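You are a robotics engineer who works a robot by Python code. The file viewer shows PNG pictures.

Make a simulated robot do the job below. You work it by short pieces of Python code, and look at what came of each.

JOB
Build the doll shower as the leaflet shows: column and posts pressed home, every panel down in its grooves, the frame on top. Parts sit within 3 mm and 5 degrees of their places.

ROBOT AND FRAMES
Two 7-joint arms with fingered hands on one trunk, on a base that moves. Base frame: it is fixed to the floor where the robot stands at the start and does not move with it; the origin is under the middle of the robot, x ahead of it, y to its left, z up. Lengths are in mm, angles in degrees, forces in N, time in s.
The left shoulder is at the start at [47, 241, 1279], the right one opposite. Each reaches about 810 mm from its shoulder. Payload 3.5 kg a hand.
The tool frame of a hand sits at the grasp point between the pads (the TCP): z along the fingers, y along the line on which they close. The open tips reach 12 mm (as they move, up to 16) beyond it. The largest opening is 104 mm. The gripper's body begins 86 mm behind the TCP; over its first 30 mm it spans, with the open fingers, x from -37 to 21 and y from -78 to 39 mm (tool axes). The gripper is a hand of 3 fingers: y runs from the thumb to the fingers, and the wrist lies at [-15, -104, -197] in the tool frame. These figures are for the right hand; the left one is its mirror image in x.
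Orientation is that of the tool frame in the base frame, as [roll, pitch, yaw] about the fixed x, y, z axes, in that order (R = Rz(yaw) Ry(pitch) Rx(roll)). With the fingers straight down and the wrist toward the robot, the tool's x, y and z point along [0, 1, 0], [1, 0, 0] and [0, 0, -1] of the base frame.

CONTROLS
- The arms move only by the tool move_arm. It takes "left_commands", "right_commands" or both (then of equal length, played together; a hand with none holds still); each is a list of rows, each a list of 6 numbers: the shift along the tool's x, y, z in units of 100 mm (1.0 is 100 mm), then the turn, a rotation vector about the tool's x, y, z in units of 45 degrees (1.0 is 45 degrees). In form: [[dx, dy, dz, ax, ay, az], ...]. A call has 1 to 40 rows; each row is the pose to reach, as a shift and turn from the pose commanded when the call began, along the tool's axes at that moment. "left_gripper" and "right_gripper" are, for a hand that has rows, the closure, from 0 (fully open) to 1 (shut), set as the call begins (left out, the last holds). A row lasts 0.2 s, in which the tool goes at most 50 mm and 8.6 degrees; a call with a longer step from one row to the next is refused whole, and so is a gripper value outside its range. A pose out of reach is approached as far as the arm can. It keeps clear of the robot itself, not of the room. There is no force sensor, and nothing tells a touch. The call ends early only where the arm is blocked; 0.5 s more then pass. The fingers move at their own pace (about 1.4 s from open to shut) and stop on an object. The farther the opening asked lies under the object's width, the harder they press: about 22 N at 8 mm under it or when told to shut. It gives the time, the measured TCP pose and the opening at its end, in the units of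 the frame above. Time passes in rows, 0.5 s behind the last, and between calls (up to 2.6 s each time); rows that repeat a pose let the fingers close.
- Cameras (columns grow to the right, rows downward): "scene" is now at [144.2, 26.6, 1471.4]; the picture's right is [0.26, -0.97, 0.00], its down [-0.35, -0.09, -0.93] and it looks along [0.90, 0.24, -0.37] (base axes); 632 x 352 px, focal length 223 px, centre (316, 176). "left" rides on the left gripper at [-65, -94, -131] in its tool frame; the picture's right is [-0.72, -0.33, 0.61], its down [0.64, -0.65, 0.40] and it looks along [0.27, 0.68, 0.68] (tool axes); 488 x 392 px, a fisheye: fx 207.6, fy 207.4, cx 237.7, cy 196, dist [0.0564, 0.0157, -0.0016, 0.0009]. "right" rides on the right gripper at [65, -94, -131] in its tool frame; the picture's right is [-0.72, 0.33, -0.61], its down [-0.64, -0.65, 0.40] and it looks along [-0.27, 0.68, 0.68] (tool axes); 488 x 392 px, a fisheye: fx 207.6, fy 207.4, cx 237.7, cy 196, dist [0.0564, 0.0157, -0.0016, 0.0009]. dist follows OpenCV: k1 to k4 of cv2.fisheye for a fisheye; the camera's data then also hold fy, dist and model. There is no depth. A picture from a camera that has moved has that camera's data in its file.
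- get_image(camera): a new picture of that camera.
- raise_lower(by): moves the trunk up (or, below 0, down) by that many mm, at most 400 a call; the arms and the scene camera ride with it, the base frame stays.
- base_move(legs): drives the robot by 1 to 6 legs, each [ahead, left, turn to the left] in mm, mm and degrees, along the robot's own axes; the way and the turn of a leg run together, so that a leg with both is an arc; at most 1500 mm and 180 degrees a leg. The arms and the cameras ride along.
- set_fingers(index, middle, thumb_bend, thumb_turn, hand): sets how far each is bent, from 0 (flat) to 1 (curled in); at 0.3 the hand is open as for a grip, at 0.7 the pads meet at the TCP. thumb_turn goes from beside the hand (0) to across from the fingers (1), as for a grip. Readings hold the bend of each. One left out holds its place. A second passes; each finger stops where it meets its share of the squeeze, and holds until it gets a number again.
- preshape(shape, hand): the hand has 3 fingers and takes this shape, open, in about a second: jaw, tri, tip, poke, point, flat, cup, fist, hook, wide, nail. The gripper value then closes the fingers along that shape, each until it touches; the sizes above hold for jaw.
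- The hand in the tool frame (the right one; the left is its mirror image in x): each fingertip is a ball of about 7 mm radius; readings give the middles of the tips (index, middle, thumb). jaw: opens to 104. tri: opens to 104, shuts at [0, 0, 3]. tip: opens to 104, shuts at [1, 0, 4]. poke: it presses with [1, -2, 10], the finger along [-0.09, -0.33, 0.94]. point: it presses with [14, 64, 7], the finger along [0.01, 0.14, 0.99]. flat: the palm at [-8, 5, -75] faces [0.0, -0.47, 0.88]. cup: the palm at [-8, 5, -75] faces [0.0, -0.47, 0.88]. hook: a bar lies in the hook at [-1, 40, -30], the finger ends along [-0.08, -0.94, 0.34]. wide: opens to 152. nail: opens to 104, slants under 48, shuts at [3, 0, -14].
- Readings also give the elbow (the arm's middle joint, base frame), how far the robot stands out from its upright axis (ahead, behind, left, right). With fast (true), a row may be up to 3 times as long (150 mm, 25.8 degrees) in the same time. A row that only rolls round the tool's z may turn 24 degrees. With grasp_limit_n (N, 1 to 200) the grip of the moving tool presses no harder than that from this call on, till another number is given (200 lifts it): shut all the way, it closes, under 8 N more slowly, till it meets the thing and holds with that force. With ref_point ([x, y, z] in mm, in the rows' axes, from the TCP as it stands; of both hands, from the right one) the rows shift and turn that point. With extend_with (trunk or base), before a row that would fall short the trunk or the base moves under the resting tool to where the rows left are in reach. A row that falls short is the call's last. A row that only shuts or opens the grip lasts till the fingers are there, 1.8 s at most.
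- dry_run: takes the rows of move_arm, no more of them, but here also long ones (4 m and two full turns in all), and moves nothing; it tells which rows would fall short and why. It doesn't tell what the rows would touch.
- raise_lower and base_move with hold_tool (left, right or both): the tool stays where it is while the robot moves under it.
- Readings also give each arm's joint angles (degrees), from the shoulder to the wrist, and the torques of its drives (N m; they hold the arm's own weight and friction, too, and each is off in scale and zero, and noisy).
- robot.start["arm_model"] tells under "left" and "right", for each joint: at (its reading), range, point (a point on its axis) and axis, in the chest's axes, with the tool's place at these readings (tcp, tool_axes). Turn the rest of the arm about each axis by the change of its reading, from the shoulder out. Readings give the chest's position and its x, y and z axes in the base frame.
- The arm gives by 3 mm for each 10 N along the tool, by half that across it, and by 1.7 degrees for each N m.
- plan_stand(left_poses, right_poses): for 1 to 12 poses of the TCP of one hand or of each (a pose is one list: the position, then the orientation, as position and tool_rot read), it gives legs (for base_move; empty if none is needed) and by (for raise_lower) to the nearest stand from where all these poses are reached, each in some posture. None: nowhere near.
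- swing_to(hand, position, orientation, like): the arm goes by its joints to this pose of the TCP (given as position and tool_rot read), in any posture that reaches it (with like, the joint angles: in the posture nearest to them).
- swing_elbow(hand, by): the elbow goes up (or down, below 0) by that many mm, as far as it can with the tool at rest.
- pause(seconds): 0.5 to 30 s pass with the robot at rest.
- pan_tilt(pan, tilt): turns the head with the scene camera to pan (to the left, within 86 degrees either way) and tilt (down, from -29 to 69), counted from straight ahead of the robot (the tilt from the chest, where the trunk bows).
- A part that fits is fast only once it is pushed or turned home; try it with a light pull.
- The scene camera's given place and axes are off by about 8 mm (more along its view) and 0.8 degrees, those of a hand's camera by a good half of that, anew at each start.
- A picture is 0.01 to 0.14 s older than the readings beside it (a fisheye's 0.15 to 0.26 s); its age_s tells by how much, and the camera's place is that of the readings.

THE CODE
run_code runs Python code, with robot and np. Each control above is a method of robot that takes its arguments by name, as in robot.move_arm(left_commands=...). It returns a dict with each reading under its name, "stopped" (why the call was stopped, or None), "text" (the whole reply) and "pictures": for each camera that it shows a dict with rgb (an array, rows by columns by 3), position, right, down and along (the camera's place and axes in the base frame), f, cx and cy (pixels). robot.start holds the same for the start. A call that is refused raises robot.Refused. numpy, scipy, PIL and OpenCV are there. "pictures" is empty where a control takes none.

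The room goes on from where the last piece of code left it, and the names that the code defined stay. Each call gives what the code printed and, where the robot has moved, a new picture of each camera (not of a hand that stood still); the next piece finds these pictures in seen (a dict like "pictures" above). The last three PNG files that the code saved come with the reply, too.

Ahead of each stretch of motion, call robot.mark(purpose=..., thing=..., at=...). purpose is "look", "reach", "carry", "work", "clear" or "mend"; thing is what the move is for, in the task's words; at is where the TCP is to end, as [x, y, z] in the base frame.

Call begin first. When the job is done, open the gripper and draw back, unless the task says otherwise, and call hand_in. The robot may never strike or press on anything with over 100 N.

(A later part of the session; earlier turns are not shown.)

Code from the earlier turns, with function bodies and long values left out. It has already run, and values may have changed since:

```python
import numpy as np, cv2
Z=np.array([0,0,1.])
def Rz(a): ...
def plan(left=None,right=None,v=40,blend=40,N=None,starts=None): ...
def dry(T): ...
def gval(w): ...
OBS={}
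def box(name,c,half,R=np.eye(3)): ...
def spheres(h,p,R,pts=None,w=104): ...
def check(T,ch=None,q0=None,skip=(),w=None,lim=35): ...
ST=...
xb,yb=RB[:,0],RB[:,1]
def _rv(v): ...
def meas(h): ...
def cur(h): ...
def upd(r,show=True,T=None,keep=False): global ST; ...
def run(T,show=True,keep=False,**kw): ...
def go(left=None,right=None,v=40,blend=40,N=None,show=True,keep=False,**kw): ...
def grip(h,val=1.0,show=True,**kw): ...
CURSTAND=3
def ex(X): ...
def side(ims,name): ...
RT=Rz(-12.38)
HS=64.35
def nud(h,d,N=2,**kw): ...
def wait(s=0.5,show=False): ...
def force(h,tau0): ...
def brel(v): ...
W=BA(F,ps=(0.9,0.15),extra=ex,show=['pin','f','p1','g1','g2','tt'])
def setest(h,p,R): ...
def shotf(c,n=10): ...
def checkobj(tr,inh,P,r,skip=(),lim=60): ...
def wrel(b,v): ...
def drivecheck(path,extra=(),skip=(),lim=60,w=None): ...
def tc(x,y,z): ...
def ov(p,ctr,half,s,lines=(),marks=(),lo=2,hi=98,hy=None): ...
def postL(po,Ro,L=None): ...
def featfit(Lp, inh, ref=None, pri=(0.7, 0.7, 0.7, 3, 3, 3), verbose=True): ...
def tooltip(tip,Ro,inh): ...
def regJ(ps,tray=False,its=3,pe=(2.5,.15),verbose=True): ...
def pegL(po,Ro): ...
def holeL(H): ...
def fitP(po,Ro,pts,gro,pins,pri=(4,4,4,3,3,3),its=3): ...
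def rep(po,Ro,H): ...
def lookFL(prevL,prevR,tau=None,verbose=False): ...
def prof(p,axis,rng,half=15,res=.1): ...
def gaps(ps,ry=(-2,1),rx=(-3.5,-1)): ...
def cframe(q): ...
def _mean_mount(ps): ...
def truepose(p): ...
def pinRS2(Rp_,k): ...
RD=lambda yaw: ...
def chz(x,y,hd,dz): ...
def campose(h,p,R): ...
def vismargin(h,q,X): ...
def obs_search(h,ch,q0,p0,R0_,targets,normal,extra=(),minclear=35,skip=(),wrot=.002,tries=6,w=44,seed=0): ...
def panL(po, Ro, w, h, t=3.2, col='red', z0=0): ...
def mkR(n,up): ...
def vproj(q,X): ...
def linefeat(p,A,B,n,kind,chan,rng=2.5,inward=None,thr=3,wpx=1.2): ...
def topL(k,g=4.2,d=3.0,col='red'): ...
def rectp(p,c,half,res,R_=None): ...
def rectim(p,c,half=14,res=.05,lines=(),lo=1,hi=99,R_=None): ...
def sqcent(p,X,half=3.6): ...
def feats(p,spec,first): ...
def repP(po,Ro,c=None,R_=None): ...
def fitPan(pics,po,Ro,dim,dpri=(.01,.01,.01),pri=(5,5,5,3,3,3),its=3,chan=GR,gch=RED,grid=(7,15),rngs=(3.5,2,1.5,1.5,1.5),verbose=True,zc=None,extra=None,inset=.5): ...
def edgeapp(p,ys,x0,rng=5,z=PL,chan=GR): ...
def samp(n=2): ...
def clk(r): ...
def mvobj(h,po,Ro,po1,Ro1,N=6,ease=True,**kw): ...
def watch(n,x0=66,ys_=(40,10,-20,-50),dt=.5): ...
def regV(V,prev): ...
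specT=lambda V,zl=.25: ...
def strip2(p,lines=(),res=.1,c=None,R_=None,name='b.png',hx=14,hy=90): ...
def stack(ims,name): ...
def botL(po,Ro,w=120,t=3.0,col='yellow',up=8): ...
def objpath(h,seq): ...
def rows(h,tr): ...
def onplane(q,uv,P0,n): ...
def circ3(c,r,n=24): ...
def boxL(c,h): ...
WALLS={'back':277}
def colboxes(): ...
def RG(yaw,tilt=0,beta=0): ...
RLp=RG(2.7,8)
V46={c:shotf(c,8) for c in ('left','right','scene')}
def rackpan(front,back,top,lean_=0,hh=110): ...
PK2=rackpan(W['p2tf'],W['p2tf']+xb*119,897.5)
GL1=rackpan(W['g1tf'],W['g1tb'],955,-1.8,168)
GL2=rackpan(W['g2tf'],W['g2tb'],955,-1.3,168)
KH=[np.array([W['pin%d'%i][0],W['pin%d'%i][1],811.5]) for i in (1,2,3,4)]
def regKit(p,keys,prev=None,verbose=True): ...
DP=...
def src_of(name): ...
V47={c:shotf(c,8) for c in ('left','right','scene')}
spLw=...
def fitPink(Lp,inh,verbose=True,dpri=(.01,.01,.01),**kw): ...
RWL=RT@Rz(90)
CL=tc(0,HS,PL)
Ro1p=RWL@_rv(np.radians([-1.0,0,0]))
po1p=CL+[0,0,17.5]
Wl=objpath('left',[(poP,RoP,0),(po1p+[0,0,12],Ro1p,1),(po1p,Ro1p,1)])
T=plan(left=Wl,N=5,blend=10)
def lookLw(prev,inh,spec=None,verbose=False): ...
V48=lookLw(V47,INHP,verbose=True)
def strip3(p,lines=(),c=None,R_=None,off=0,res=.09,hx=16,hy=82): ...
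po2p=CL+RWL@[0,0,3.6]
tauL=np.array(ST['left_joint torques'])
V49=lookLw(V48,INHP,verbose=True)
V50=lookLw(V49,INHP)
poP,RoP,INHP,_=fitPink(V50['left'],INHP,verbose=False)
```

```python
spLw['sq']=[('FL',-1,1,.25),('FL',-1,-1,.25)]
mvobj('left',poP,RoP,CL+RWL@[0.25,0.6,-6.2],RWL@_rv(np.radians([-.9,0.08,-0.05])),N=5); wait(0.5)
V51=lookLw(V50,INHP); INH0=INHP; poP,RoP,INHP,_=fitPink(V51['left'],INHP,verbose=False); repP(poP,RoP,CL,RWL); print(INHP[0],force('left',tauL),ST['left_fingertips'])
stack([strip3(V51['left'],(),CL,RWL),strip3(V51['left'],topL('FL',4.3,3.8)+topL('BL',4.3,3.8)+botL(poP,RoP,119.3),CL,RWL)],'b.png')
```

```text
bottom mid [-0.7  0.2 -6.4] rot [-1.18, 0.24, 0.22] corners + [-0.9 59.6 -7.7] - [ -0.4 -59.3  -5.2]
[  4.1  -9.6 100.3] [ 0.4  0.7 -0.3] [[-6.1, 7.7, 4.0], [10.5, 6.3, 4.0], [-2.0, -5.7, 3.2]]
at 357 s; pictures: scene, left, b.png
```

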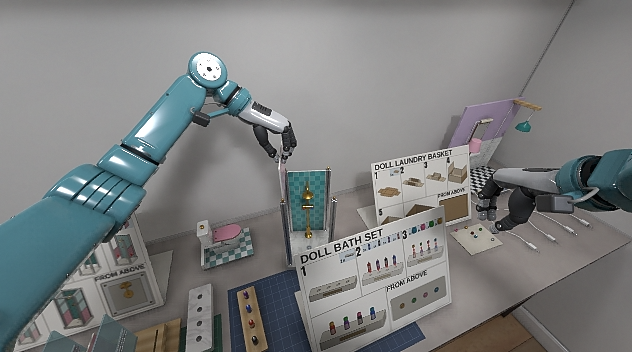

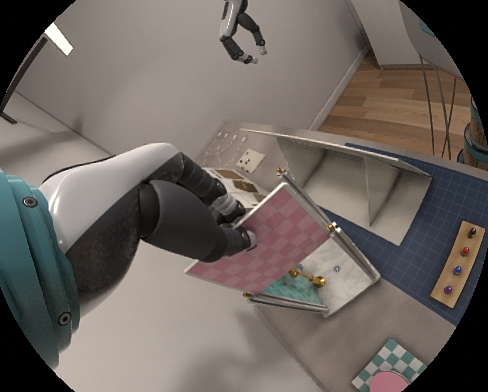

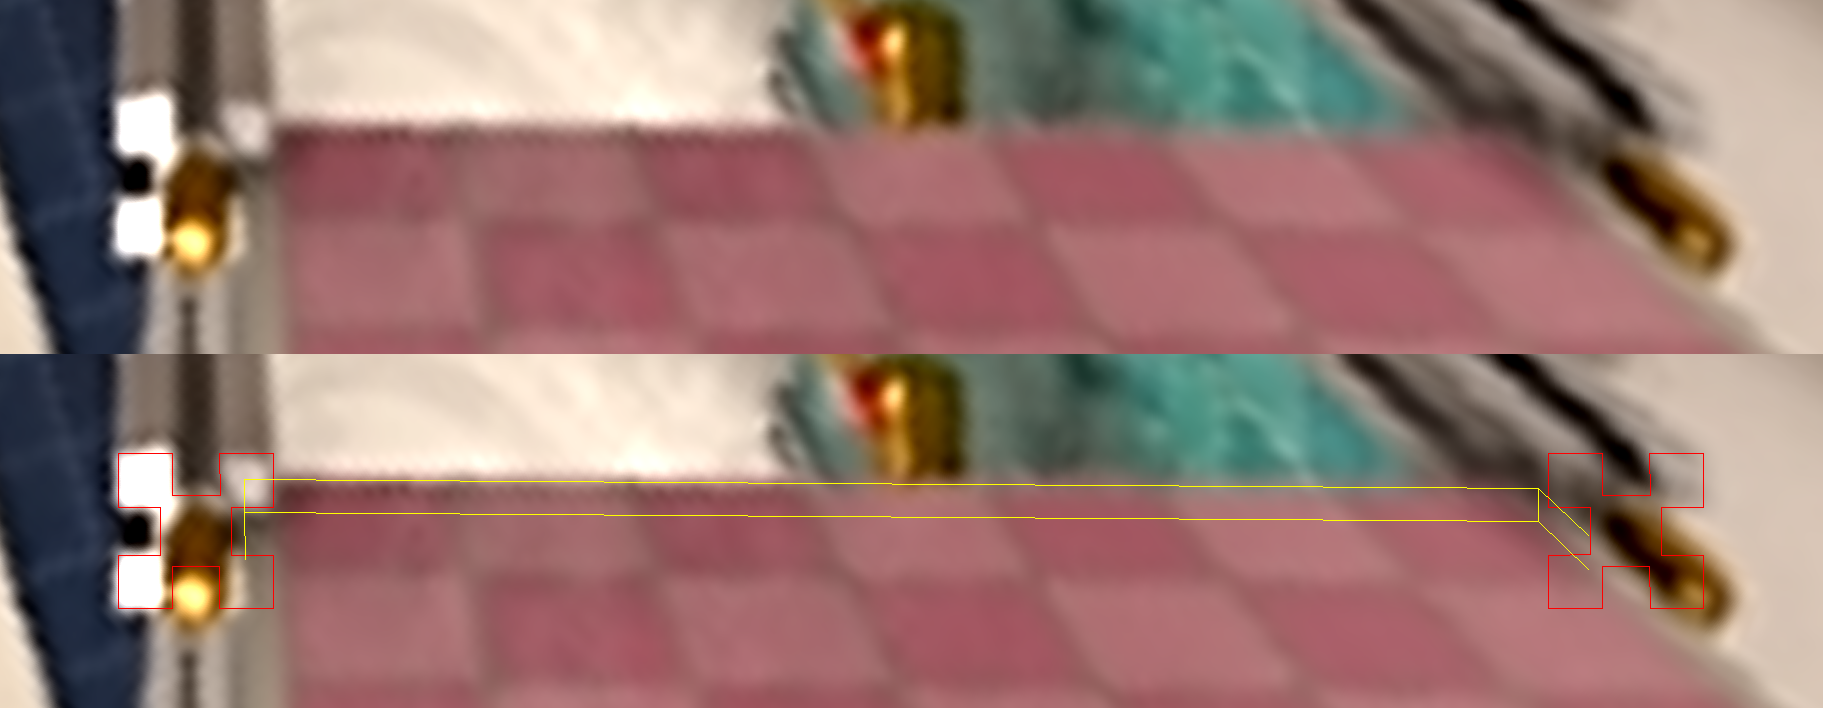

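```python
setest('left',*truepose(V51['left']))
tr_=objpath('left',[(poP,RoP,0),(CL+RWL@[0,0,-25],RWL,3),(CL+RWL@[0.2,0,-125],RWL,4)]); T={'left':tr_}; check(T,lim=30,w={'left':3})
robot.mark(purpose='carry',thing='first pink panel down the left grooves',at=list(map(float,tr_[-1][0])))
run(T,show=False,keep=True); wait(0.5); print(force('left',tauL),ST['left_fingertips'],ST['left_elbow'])
V52={c:shotf(c,6) for c in ('left','scene')}
for c in V52: V52[c]['E']=V51[c]['E'].copy()
regJ([(V52['left'],dict(pins=['FL','FR'],gro=[('BL',(0,1),20,200,14),('FL',(0,1),20,260,14)],edges={'L':(-50,50)})),(V52['scene'],dict(pins=['BR','FR','FL']))])
poP,RoP,INHP,_=fitPink(V52['left'],INHP,verbose=False); repP(poP,RoP,CL,RWL); print(INHP[0])
side([ov(V52['left'],poP+[0,0,30],100,5,panL(poP,RoP,*DP)),ov(V52['scene'],tc(0,40,250),45,10)],'a.png')
```

```text
left rows 7 ikerr 0.0 limit margin (24, 6) q [60.0, 31.0, -39.0, 65.0, 88.0, -82.0, -60.0] elbow [ 875.5  317.5 1189.2] {}
[-2.2  4.5  0.9] [[-6.1, 7.7, 4.0], [10.5, 6.3, 4.0], [-1.3, -5.3, 2.8]] [875.8, 318.0, 1185.9]
left E [-1.24, 2.28, 2.37, 0.02, -0.02, 0.01] pts [[-0.1, 0.1], [0.2, -0.0]] lines [(14, 0.1), (14, -0.2), (22, -0.0)]
scene E [-0.36, 0.85, -0.09, -0.03, -0.01, 0.02] pts [[0.0, -0.0], [-0.1, 0.4], [-0.0, -0.2]] lines []
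bottom mid [  -0.7    0.2 -125.4] rot [-0.16, 0.04, -0.05] corners + [  -0.7   59.7 -125.6] - [  -0.8  -59.3 -125.2]
[  5.   -8.2 100.7]
at 359 s; pictures: scene, left, a.png
```

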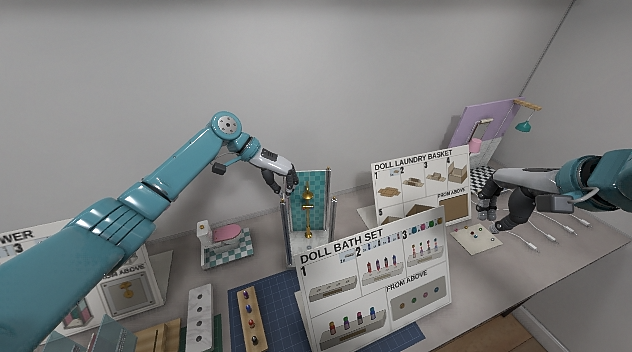

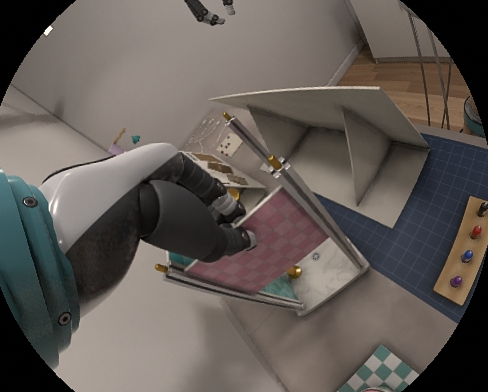

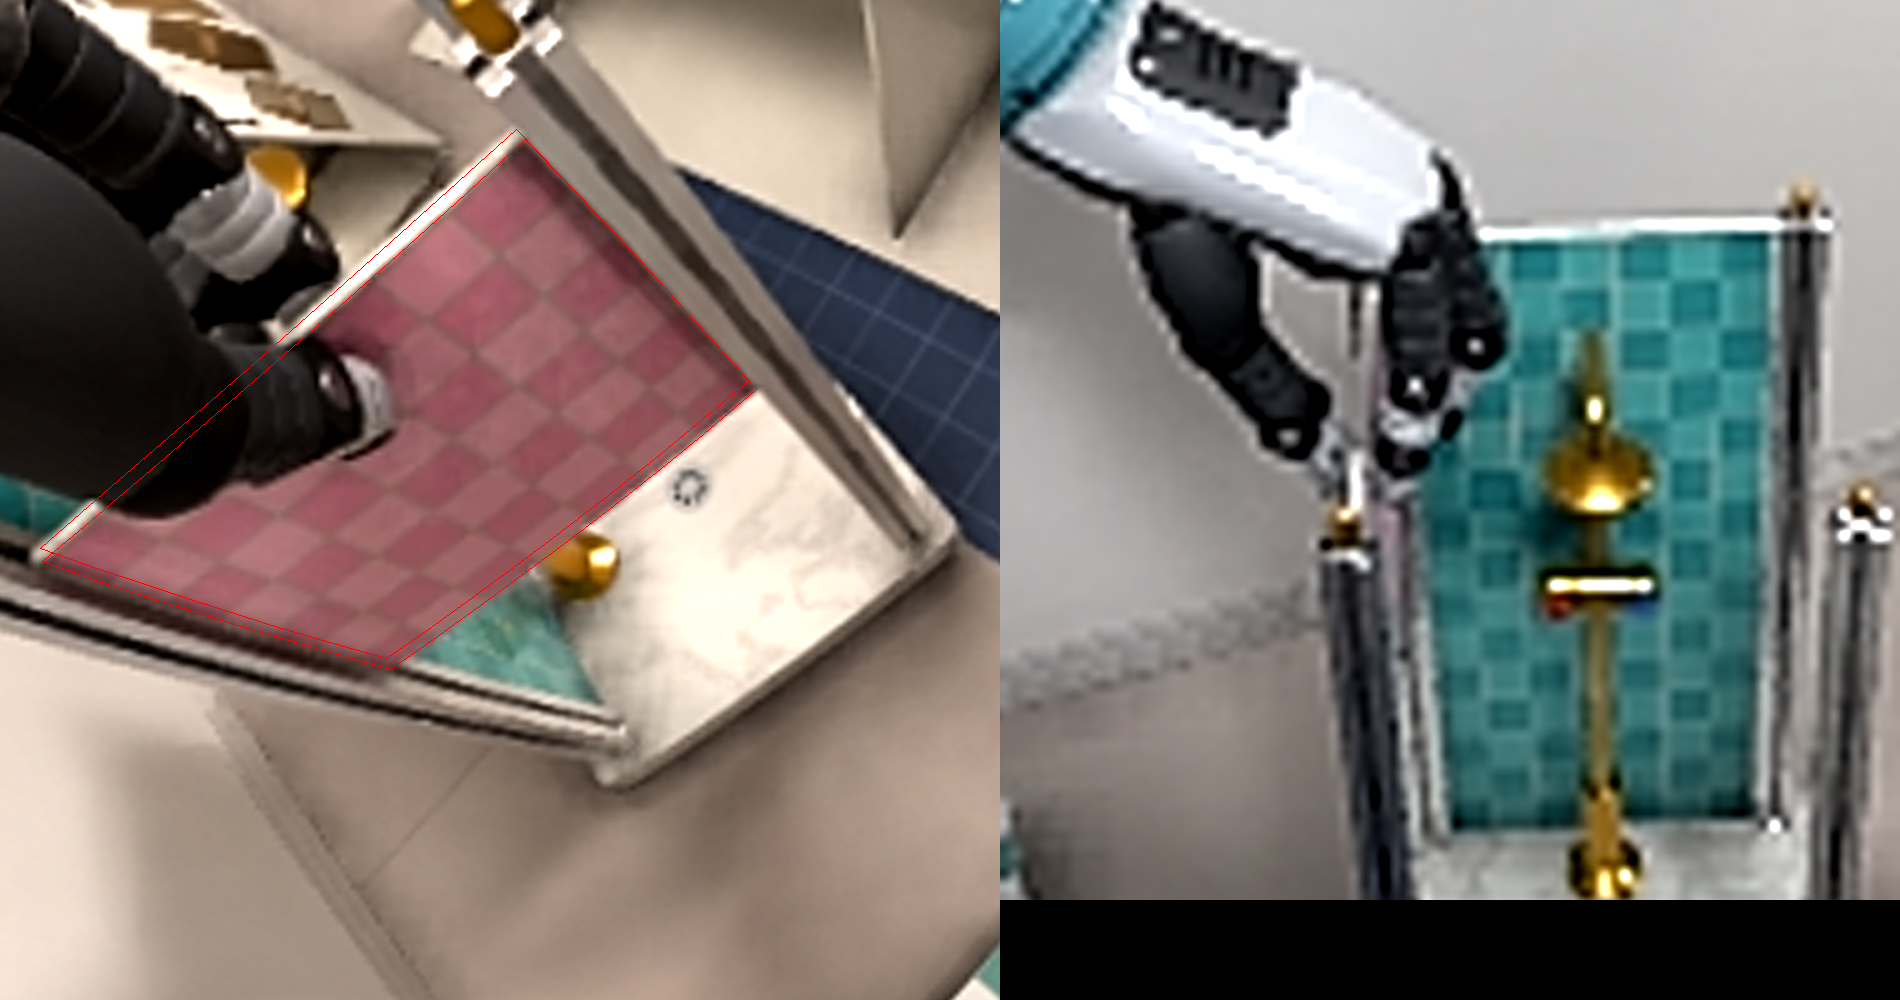

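```python
setest('left',*truepose(V52['left'])); p,R=cur('left'); tg=p+RWL@[-0.3,0,-155.3]
T=plan(left=[(tg,R)],v=28); check(T,lim=30,w={'left':3})
robot.mark(purpose='carry',thing='first pink panel down the left grooves',at=list(map(float,tg)))
run(T,show=False,keep=True); wait(0.5); print(force('left',tauL),ST['left_fingertips'],ST['left_elbow'])
V53={c:shotf(c,6) for c in ('left','scene')}
for c in V53: V53[c]['E']=V52[c]['E'].copy()
regJ([(V53['left'],dict(pins=[],gro=[('BL',(0,1),20,200,14),('FL',(0,1),20,200,14)],edges={'L':(-50,50),'F':(0,64)})),(V53['scene'],dict(pins=['BR','FR','FL']))])
poP,RoP,INHP,_=fitPink(V53['left'],INHP,verbose=False); repP(poP,RoP,tc(0,HS,0),RWL); print(INHP[0])
side([ov(V53['left'],poP+[0,0,30],100,5,panL(poP,RoP,*DP)+panL(tc(0,HS,0),RWL,114.7,110,3,'yellow')),ov(V53['scene'],tc(0,40,200),45,10)],'a.png')
```

```text
left rows 8 ikerr 0.0 limit margin (32, 6) q [53.0, 21.0, -38.0, 41.0, 85.0, -71.0, -83.0] elbow [ 850.7  277.4 1147.8] {'pBL': (19, 'palm', 7), 'wback': (28, 'palm', 7), 'colhead': (14, 'finger', 4), 'colarm': (27, 'finger', 3), 'mixer': (18, 'finger', 7)}
[-3.5  3.8  1.4] [[-6.1, 7.7, 4.0], [10.5, 6.3, 4.0], [-2.2, -5.6, 3.4]] [846.4, 279.2, 1145.1]
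left E [-3.61, 0.28, 0.83, 0.08, -0.0, -0.02] pts [] lines [(12, -0.1), (14, 0.1), (8, -0.1), (22, 0.0)]
scene E [-0.36, 1.27, -0.32, -0.04, -0.01, 0.0] pts [[0.0, -0.2], [-0.0, 0.2], [-0.0, 0.1]] lines []
bottom mid [-1.4  0.2  1.5] rot [-0.12, -0.05, 0.04] corners + [-1.4 59.7  1.3] - [ -1.3 -59.3   1.6]
[  5.1  -8.  101.1]
at 361 s; pictures: scene, left, a.png
```

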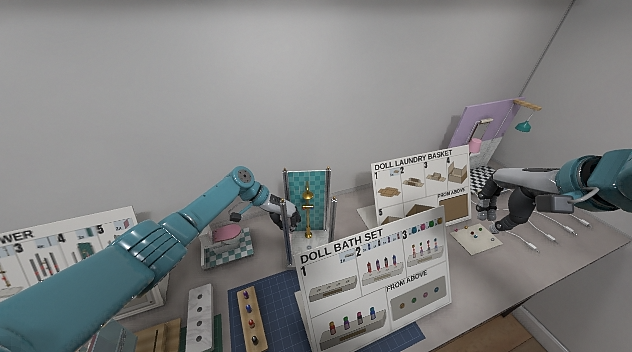

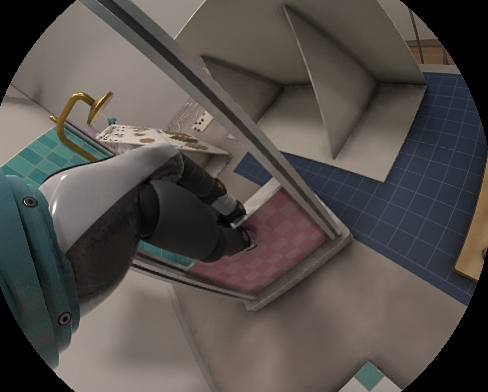

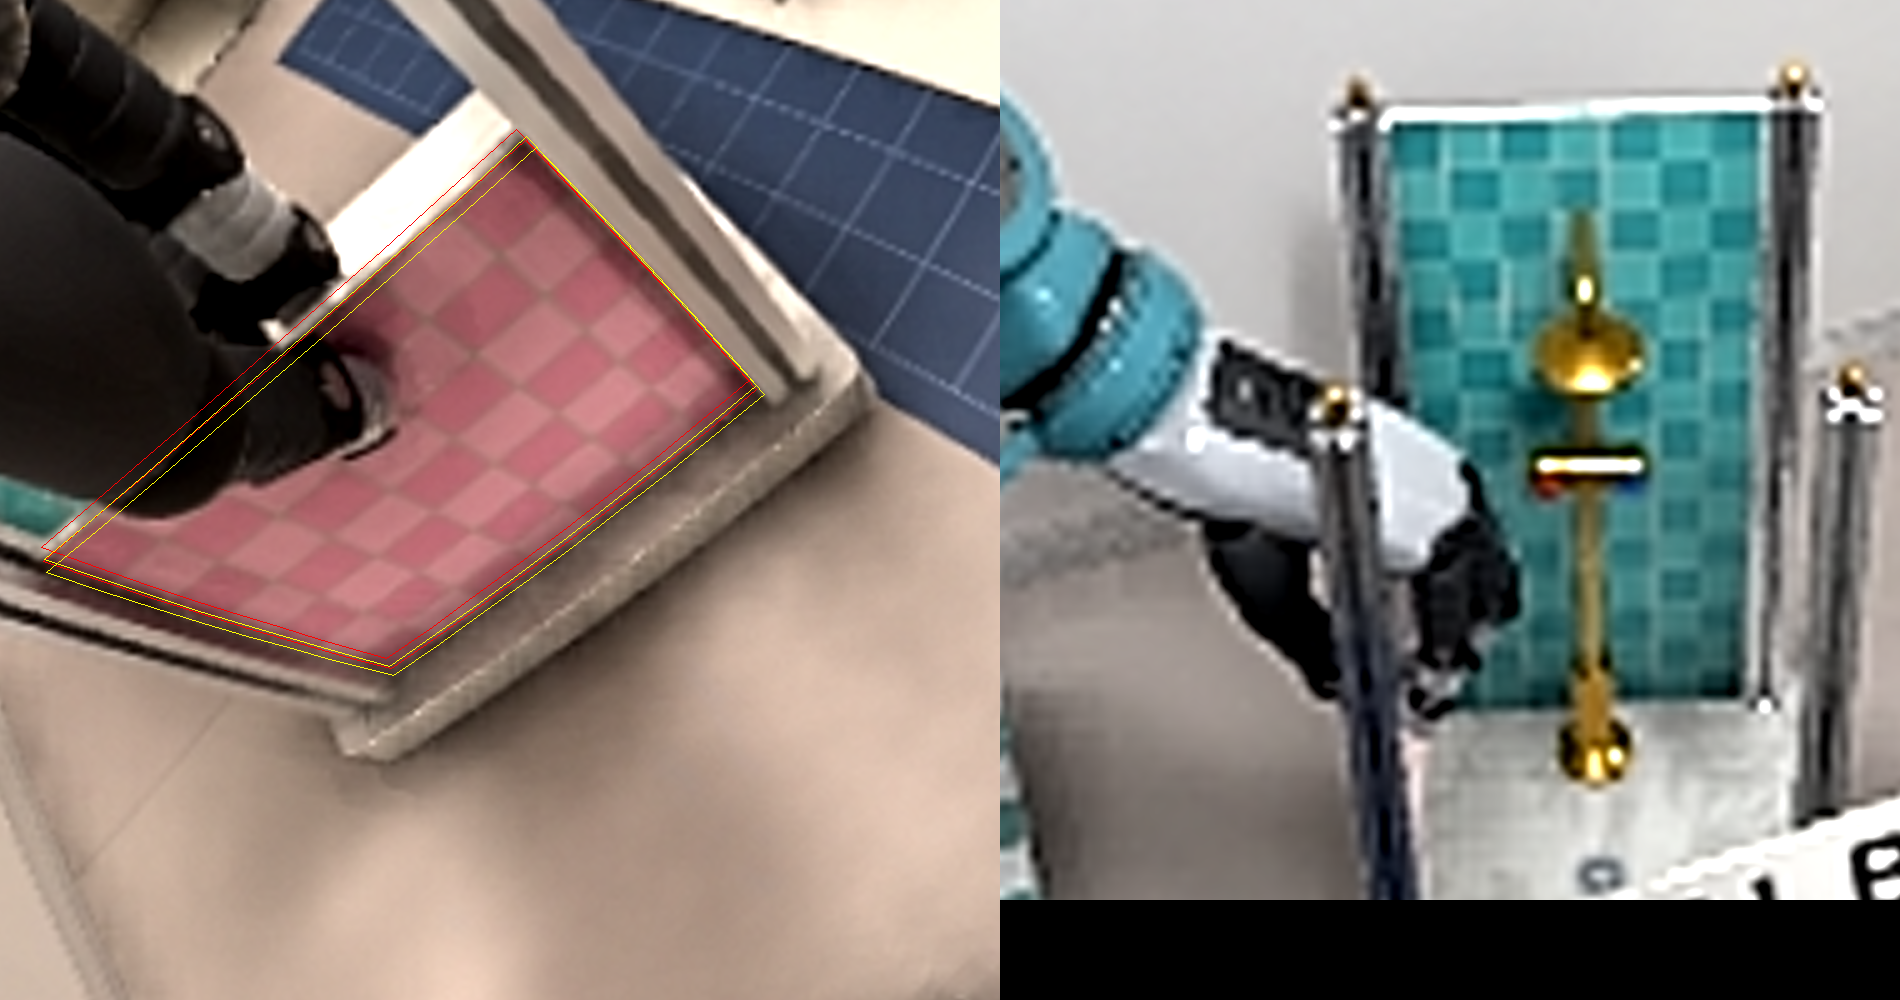

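```python
tauL=np.array(ST['left_joint torques'])
robot.mark(purpose='work',thing='seat the first pink panel on the tray',at=list(map(float,cur('left')[0]+[0,0,-3])))
nud('left',[0,0,-3],N=2,show=False); print(force('left',tauL))
WALLS['left']=110; colboxes()
hd_=ST['robot x, y, heading'][2]; p,R=cur('left')
Wl=[(p+[0,0,27],R),(p+RT@[0,55,75],R),(p+RT@[-25,95,200],R),(brel([420,170,1130]),RG(2.7+hd_,8))]
Wr=[(brel([400,-210,1170]),RG(182.7+hd_,8))]
T=plan(left=Wl,right=Wr,v=42,blend=25); check(T,lim=35,w={'left':13,'right':14}); print(dry(T)['text'][:30])
robot.mark(purpose='clear',thing='first pink panel',at=list(map(float,Wl[-1][0])))
grip('left',gval(13),show=False); print(ST['left_gripper_width'])
```

```text
[ 1.2 -2.8 -5.6]
left rows 15 ikerr 0.0 limit margin (25, 6) q [50.0, 42.0, -30.0, 105.0, 96.0, -88.0, -40.0] elbow [ 857.5  387.3 1177.3] {'pBL': (19, 'palm', 1), 'pFL': (26, 'finger', 11), 'wback': (28, 'palm', 0), 'colhead': (23, 'palm', 1), 'mixer': (17, 'finger', 0), 'wleft': (2, 'finger', 0)}
right rows 15 ikerr 0.0 limit margin (18, 4) q [65.0, 57.0, -46.0, 104.0, 115.0, -83.0, -49.0] elbow [ 391.4 -400.6 1249.7] {}
arm-arm 312
every row is in reach
left fingertips at the last pose, as now bent (base frame): [[891.0, 58.0, 1128.0], [907.0, 51.0, 1129.0], [900.0, 67.0, 1128.0]]
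right fingertips at the last pose, as now bent (base frame): [[697.0, -245.0, 1168.0], [713.0, -252.0, 1168.0], [690.0, -272.0, 1165.0]]
every row is in reach
left fin
11.2
at 363 s; pictures: scene, left
```

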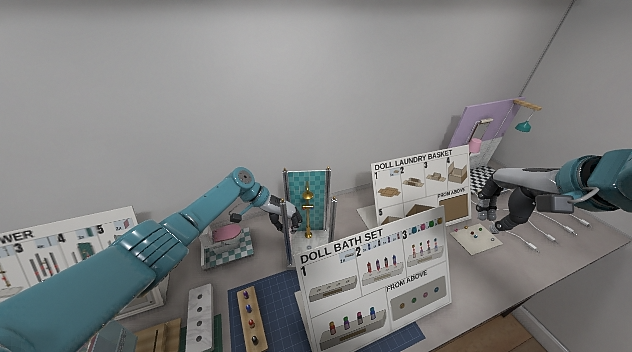

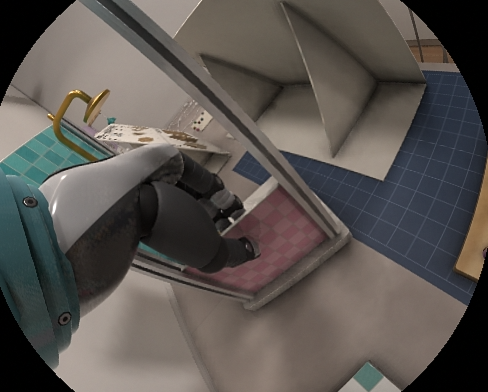

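```python
Wl=[(p+[0,0,45],R),(p+RT@[0,55,95],R),(p+RT@[-20,105,205],R),(brel([420,185,1135]),RG(2.7+hd_,8))]
T=plan(left=Wl,right=Wr,v=42,blend=18); check(T,lim=35,w={'left':13,'right':14})
run(T,show=False); print(meas('left')[0],meas('right')[0])
V54={c:shotf(c,6) for c in ('left','scene')}
drivecheck([(452,165,0),(429,455,0)],lim=70)
```

```text
left rows 15 ikerr 0.0 limit margin (24, 6) q [51.0, 45.0, -30.0, 104.0, 98.0, -88.0, -41.0] elbow [ 858.6  397.  1184.5] {'pBL': (19, 'palm', 1), 'pFL': (31, 'finger', 3), 'wback': (28, 'palm', 1), 'colhead': (21, 'finger', 2), 'mixer': (17, 'finger', 0), 'wleft': (2, 'finger', 0)}
right rows 15 ikerr 0.0 limit margin (18, 4) q [65.0, 57.0, -46.0, 104.0, 115.0, -83.0, -48.0] elbow [ 391.8 -401.7 1248.8] {}
arm-arm 326
[ 906.9   74.4 1135.6] [ 696.1 -260.9 1170. ]
drive {'pFL': (61, 'lfinger', [450.0, 121.0])}
at 367 s; pictures: scene, right, left
```

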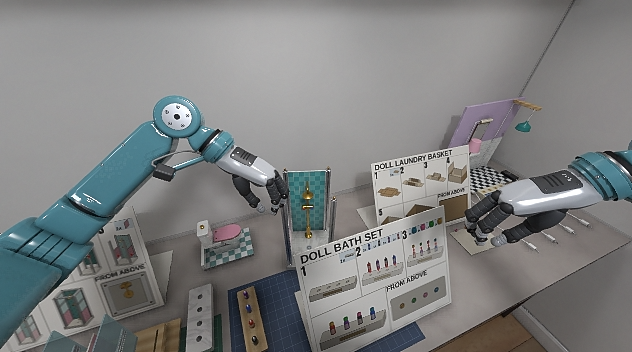

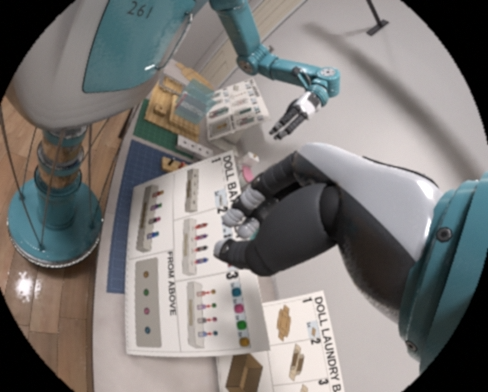

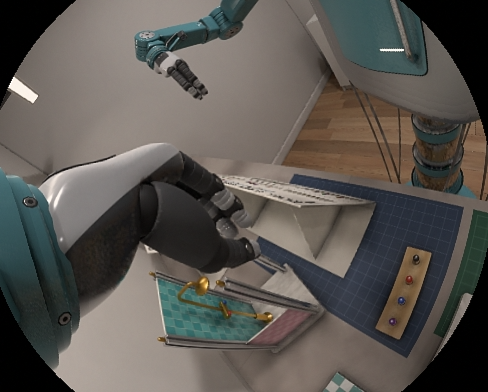

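```python
def drive(x,y,hd,via=(),**kw):
    global CURSTAND
    bx,by,bh=ST['robot x, y, heading']; legs=[]
    for (a,b,c) in list(via)+[(x,y,hd)]:
        th=np.radians(c-bh); d=Rz(-(bh+c)/2)@np.array([a-bx,b-by,0])/np.sinc(th/2/np.pi); legs.append([float(d[0]),float(d[1]),float(c-bh)]); bx,by,bh=a,b,c
    CURSTAND+=1
    return upd(robot.base_move(legs=legs,**kw))
topG2=GL2[0]+GL2[1][:,2]*168; top2=PK2[0]+PK2[1][:,2]*110; topG1=GL1[0]+GL1[1][:,2]*168
qL=np.array(ST['left_joint angles']); qR=np.array(ST['right_joint angles'])
for by in (330,390):
    b=[436,by,0]; ch=chz(*b,40)
    Tk=plan(left=[(topG2+[0,0,50],RLp),(topG2-[0,0,9],RLp)],v=45,starts={'left':(wrel(b,[420,185,1135]),RLp)}); print(by); check(Tk,ch=ch,q0={'left':qL},lim=30,w={'left':24})
    Tk=plan(right=[(top2+[0,-10,110],RG(182.7,8)),(top2-[0,0,9],RG(182.7,8))],v=45,starts={'right':(wrel(b,[400,-210,1170]),RG(182.7,8))}); check(Tk,ch=ch,q0={'right':qR},lim=30,w={'right':16},skip=('glass2',))
```

```text
330
left rows 7 ikerr 0.0 limit margin (29, 6) q [31.0, 37.0, -42.0, 102.0, 79.0, -67.0, -50.0] elbow [ 612.4  736.7 1107.1] {'glass2': (9, 'thumb', 6)}
right rows 14 ikerr 0.0 limit margin (22, 2) q [51.0, -1.0, -76.0, 65.0, 75.0, -47.0, -43.0] elbow [ 701.2  121.1 1120.9] {'pink2': (5, 'thumb', 13), 'glass1': (5, 'finger', 13)}
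390
left rows 8 ikerr 0.0 limit margin (29, 6) q [35.0, 30.0, -48.0, 101.0, 73.0, -66.0, -43.0] elbow [ 634.2  761.  1097.6] {'glass2': (9, 'thumb', 7)}
right rows 13 ikerr 0.0 limit margin (33, 2) q [48.0, 10.0, -73.0, 76.0, 75.0, -49.0, -44.0] elbow [ 693.4  124.2 1111.5] {'pink2': (5, 'thumb', 12), 'glass1': (5, 'finger', 12)}
at 367 s; pictures: none, as the robot has not moved
```

```python
drivecheck([(449,230,-12),(434,370,0)],lim=60)
robot.mark(purpose='reach',thing='first glass panel (taken early to free the second pink one)',at=list(map(float,topG2+[0,0,70])))
r=drive(434,370,0,via=[(449,230,-12)])
T=plan(left=[(topG2+[0,0,70],RLp)],v=42); check(T,lim=40,w={'left':24}); run(T,show=False,left_gripper=gval(26)); wait()
V55={c:shotf(c,8) for c in ('left','right','scene')}
LL=panL(*PK2,119.3,110,3,z0=24)+panL(*GL1,119.3,168,3,'yellow',24)+panL(*GL2,119.3,168,3,'yellow',24)
regKit(V55['left'],[W['fBR'],W['fFR'],KH[3],KH[2]],V46['left'])
side([ov(V55['left'],[822,460,890],80,6,LL,[W['fBR'],KH[3]]),ov(V55['scene'],[822,480,890],55,8,LL)],'a.png')
```

```text
drive {}
t 369.5 base [432.0, 371.0, -0.4] chest [454.3, 371.3, 1317.4] trunk [-412.0, 342.0]
  left [859.2, 554.5, 1137.2] [171.7, 0.0, 2.7] w 11.3 q [51.0, 45.7, -30.3, 104.8, 98.8, -87.4, -41.3] el [656.5, 817.2, 1186.6]
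  right [838.4, 158.2, 1169.6] [172.1, 0.4, -177.5] w 13.4 q [63.8, 56.9, -44.0, 104.8, 113.8, -83.8, -48.0] el [641.0, -111.0, 1245.5]
left rows 6 ikerr 0.0 limit margin (29, 6) q [41.0, 34.0, -43.0, 110.0, 78.0, -74.0, -34.0] elbow [ 652.3  763.2 1122.3] {}
code35:6: RuntimeWarning: divide by zero encountered in divide
  w=np.clip(((bg-I)/(bg-dk)-.2)/.4,0,1)*m; u,v=(w*U).sum()/w.sum(),(w*V).sum()/w.sum()
code35:6: RuntimeWarning: invalid value encountered in divide
  w=np.clip(((bg-I)/(bg-dk)-.2)/.4,0,1)*m; u,v=(w*U).sum()/w.sum(),(w*V).sum()/w.sum()
Traceback (most recent call last):
  File "code284", line 7, in <module>
    regKit(V55['left'],[W['fBR'],W['fFR'],KH[3],KH[2]],V46['left'])
    ~~~~~~^^^^^^^^^^^^^^^^^^^^^^^^^^^^^^^^^^^^^^^^^^^^^^^^^^^^^^^^^
  File "code267", line 7, in regKit
    d=np.linalg.norm(cam(p)['position']-X); obs.append((X,blob(p,*proj(cam(p),X),max(4,2400/d if it==0 else 2000/d))[:3]+(.6,)))
                                                          ~~~~^^^^^^^^^^^^^^^^^^^^^^^^^^^^^^^^^^^^^^^^^^^^^^^^^^^^^^
  File "code35", line 5, in blob
    d=np.hypot(U-u,V-v); ring=(d>r*.85)&(d<=r*1.1); bg=np.percentile(I[ring],60); m=d<=r*.9; dk=np.percentile(I[m],8)
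                                                       ~~~~~~~~~~~~~^^^^^^^^^^^^
IndexError: index -1 is out of bounds for axis 0 with size 0
at 372 s; pictures: scene, right, left
```

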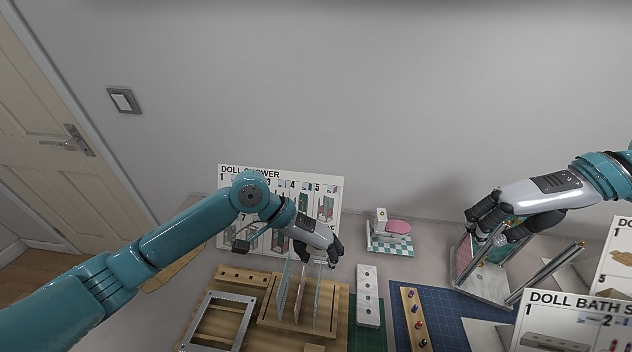

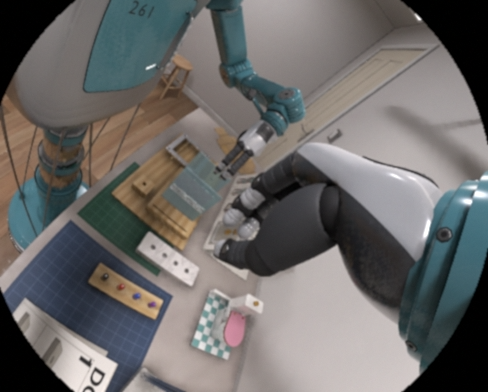

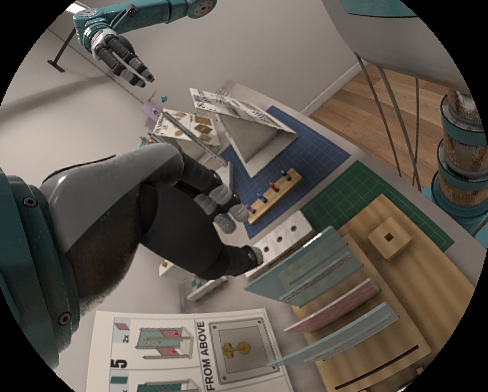

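```python
V55['left']['E']=np.array([-1.5,0.5,2.5,0.04,-0.02,0.03])
side([ov(V55['left'],[822,460,890],80,6,LL),ov(V55['scene'],[822,480,890],55,8,LL)],'a.png'); print(truepose(V55['left'])[0],meas('left')[0],cur('left')[0])
```

```text
[ 828.5  435.3 1023.3] [ 827.6  436.4 1024. ] [ 827.1  436.5 1024.3]
at 372 s; pictures: a.png
```

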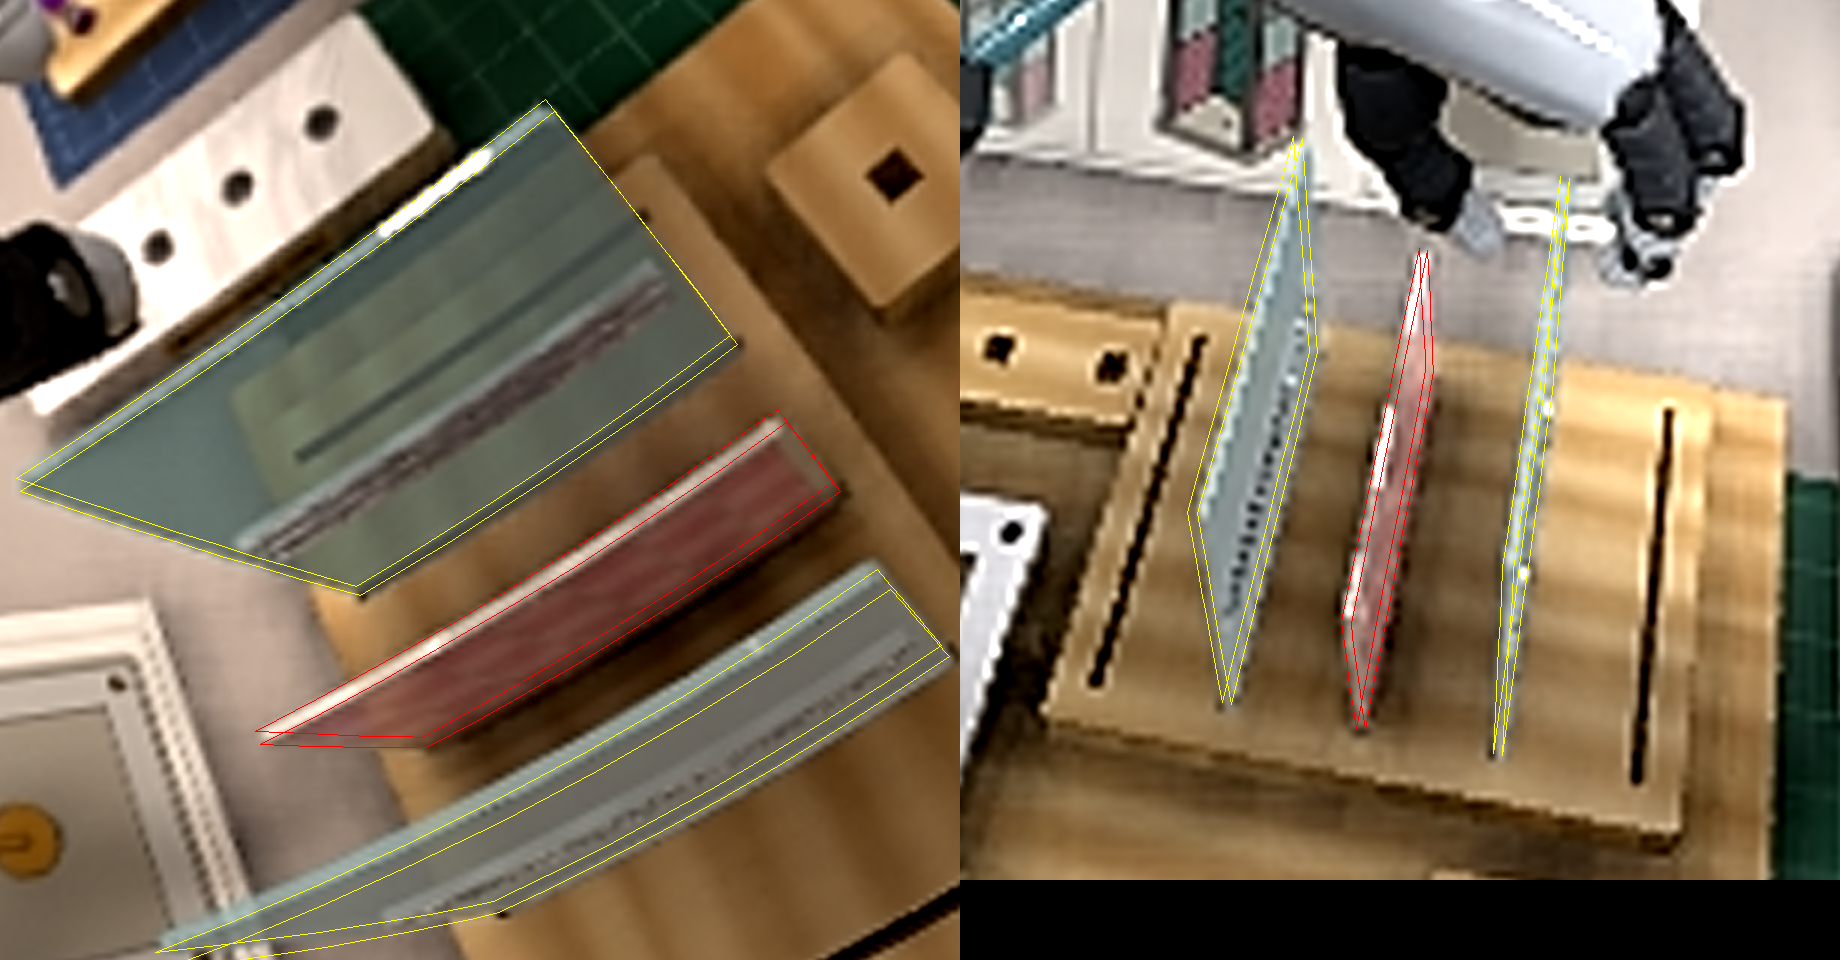

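```python
setest('left',*truepose(V55['left']))
pick=topG2-[0,0,9.5]+yb*1.5
robot.mark(purpose='reach',thing='first glass panel',at=list(map(float,pick)))
go(left=[(pick+[0,0,20],RLp),(pick,RLp)],v=32,blend=8,show=False,keep=True)
grip('left',1.0,show=False,grasp_limit_n=12); print(ST['left_gripper_width'],ST['left_fingertips'])
upd(robot.set_fingers(thumb_turn=1.0,hand='left'),False,None,True); print(ST['left_gripper_width'],ST['left_fingertips'])
Lk2=shotf('left',6); Lk2['E']=V55['left']['E'].copy()
OBS.pop('glass2',None); p,R=cur('left')
robot.mark(purpose='carry',thing='first glass panel',at=list(map(float,p+[0,0,40])))
go(left=[(p+[0,0,40],R)],N=3,keep=True,show=False); wait()
Lk3=shotf('left',6); Lk3['E']=V55['left']['E'].copy(); print(ST['left_gripper_width'],ST['left_fingertips'])
side([ov(Lk2,(270,245),80,6,LL),ov(Lk3,(270,245),80,6)],'a.png')
```

```text
0.1 [[-6.1, 4.2, 3.8], [10.9, 5.0, 4.4], [0.2, -9.6, 3.4]]
0.1 [[-5.8, 4.9, 4.1], [10.9, 5.0, 4.4], [0.3, -8.1, 2.2]]
0.1 [[-5.8, 4.9, 4.1], [10.9, 5.0, 4.4], [0.3, -8.1, 2.2]]
at 377 s; pictures: scene, left, a.png
```

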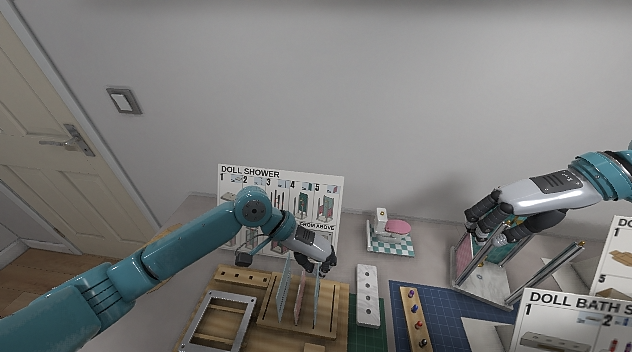

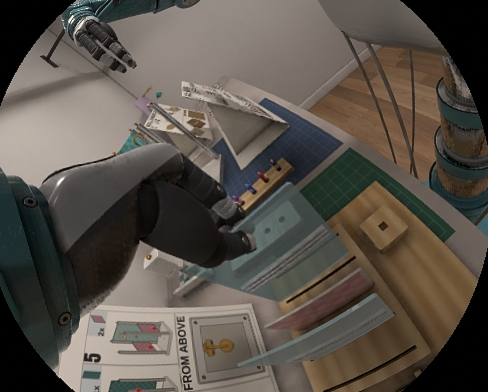

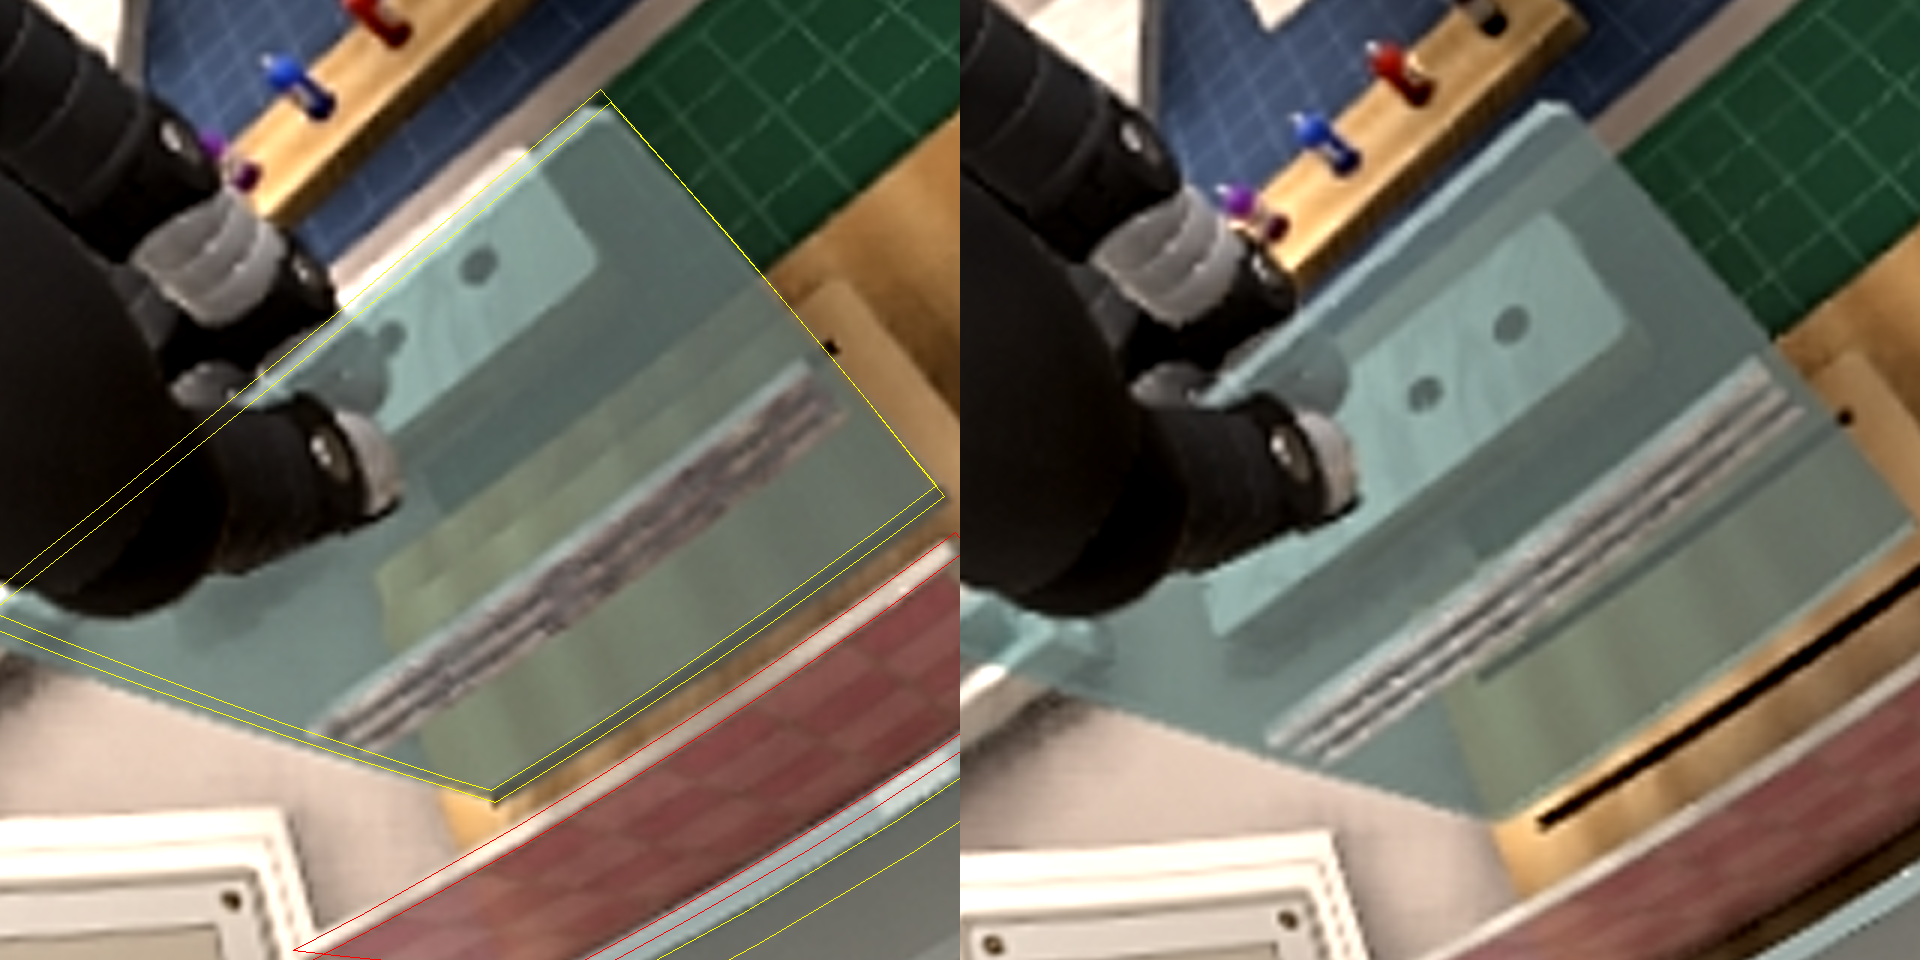

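```python
pt,Rt_=truepose(Lk3); Ro_=mkR(yb,Z); po_=pt+Rt_@[0,-1.5,0]+Z*9.5-Z*168
INHG=(Rt_.T@(po_-pt),Rt_.T@Ro_)
GL1=rackpan(W['g1tf']-yb*3,W['g1tb']-yb*3,955,-2.8,168); box('glass1',GL1[0]+GL1[1][:,2]*84,[1.6,60,84],GL1[1]); topG1=GL1[0]+GL1[1][:,2]*168
RRp=RG(182.7,11); p,R=cur('left'); pr_,Rr0=cur('right')
Wl=[(p+[0,0,165],R),(brel([450,320,1190]),RG(-10,8))]
preR=top2+[0,-6,105]
Wr=[(pr_+[0,60,-30],Rr0),(preR+[0,-60,40],RRp),(preR,RRp)]
Tl=plan(left=Wl,v=40,blend=30)['left']; Tr=plan(right=Wr,v=40,blend=50)['right']; lag=5
n=max(len(Tl),len(Tr)+lag); T={'left':Tl+[Tl[-1]]*(n-len(Tl)),'right':[(pr_,Rr0)]*lag+Tr+[Tr[-1]]*(n-lag-len(Tr))}
check(T,lim=40,w={'left':3,'right':16}); checkobj(T['left'],INHG,[(0,y_,z_) for y_ in (-60,0,60) for z_ in (0,80)],2,lim=40)
dm=min(np.linalg.norm(a-(T['left'][i][0]+T['left'][i][1]@(INHG[0]+INHG[1]@[0,y_,z_])))-r for i in range(n) for a,r,nm in spheres('right',*T['right'][i],None,16) for y_ in (-60,0,60) for z_ in (0,80,160)); print(n,'right hand to glass',dm)
```

```text
left rows 17 ikerr 0.0 limit margin (14, 6) q [89.0, 58.0, -72.0, 73.0, 128.0, -97.0, -78.0] elbow [ 659.   853.6 1311.3] {}
right rows 17 ikerr 0.0 limit margin (31, 6) q [56.0, 12.0, -69.0, 90.0, 76.0, -57.0, -30.0] elbow [ 718.3   92.9 1144.8] {}
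arm-arm 196
object {}
17 right hand to glass 186.5338621220406
at 377 s; pictures: none, as the robot has not moved
```

```python
robot.mark(purpose='reach',thing='second pink panel',at=list(map(float,preR)))
run(T,show=False,right_gripper=gval(17)); wait()
V56={c:shotf(c,8) for c in ('left','right','scene')}
LL=panL(*PK2,119.3,110,3,z0=24)+panL(*GL1,119.3,168,3,'yellow',24)
print(meas('right')[0],cur('right')[0],ST['right_gripper_width'])
side([ov(V56['right'],[822,490,890],70,7,LL,[W['fBR'],KH[3]]),ov(V56['scene'],[822,480,920],55,8,LL)],'a.png')
```

```text
[ 824.8  481.1 1002.3] [ 824.6  480.6 1002.4] 16.5
at 381 s; pictures: scene, right, left, a.png
```

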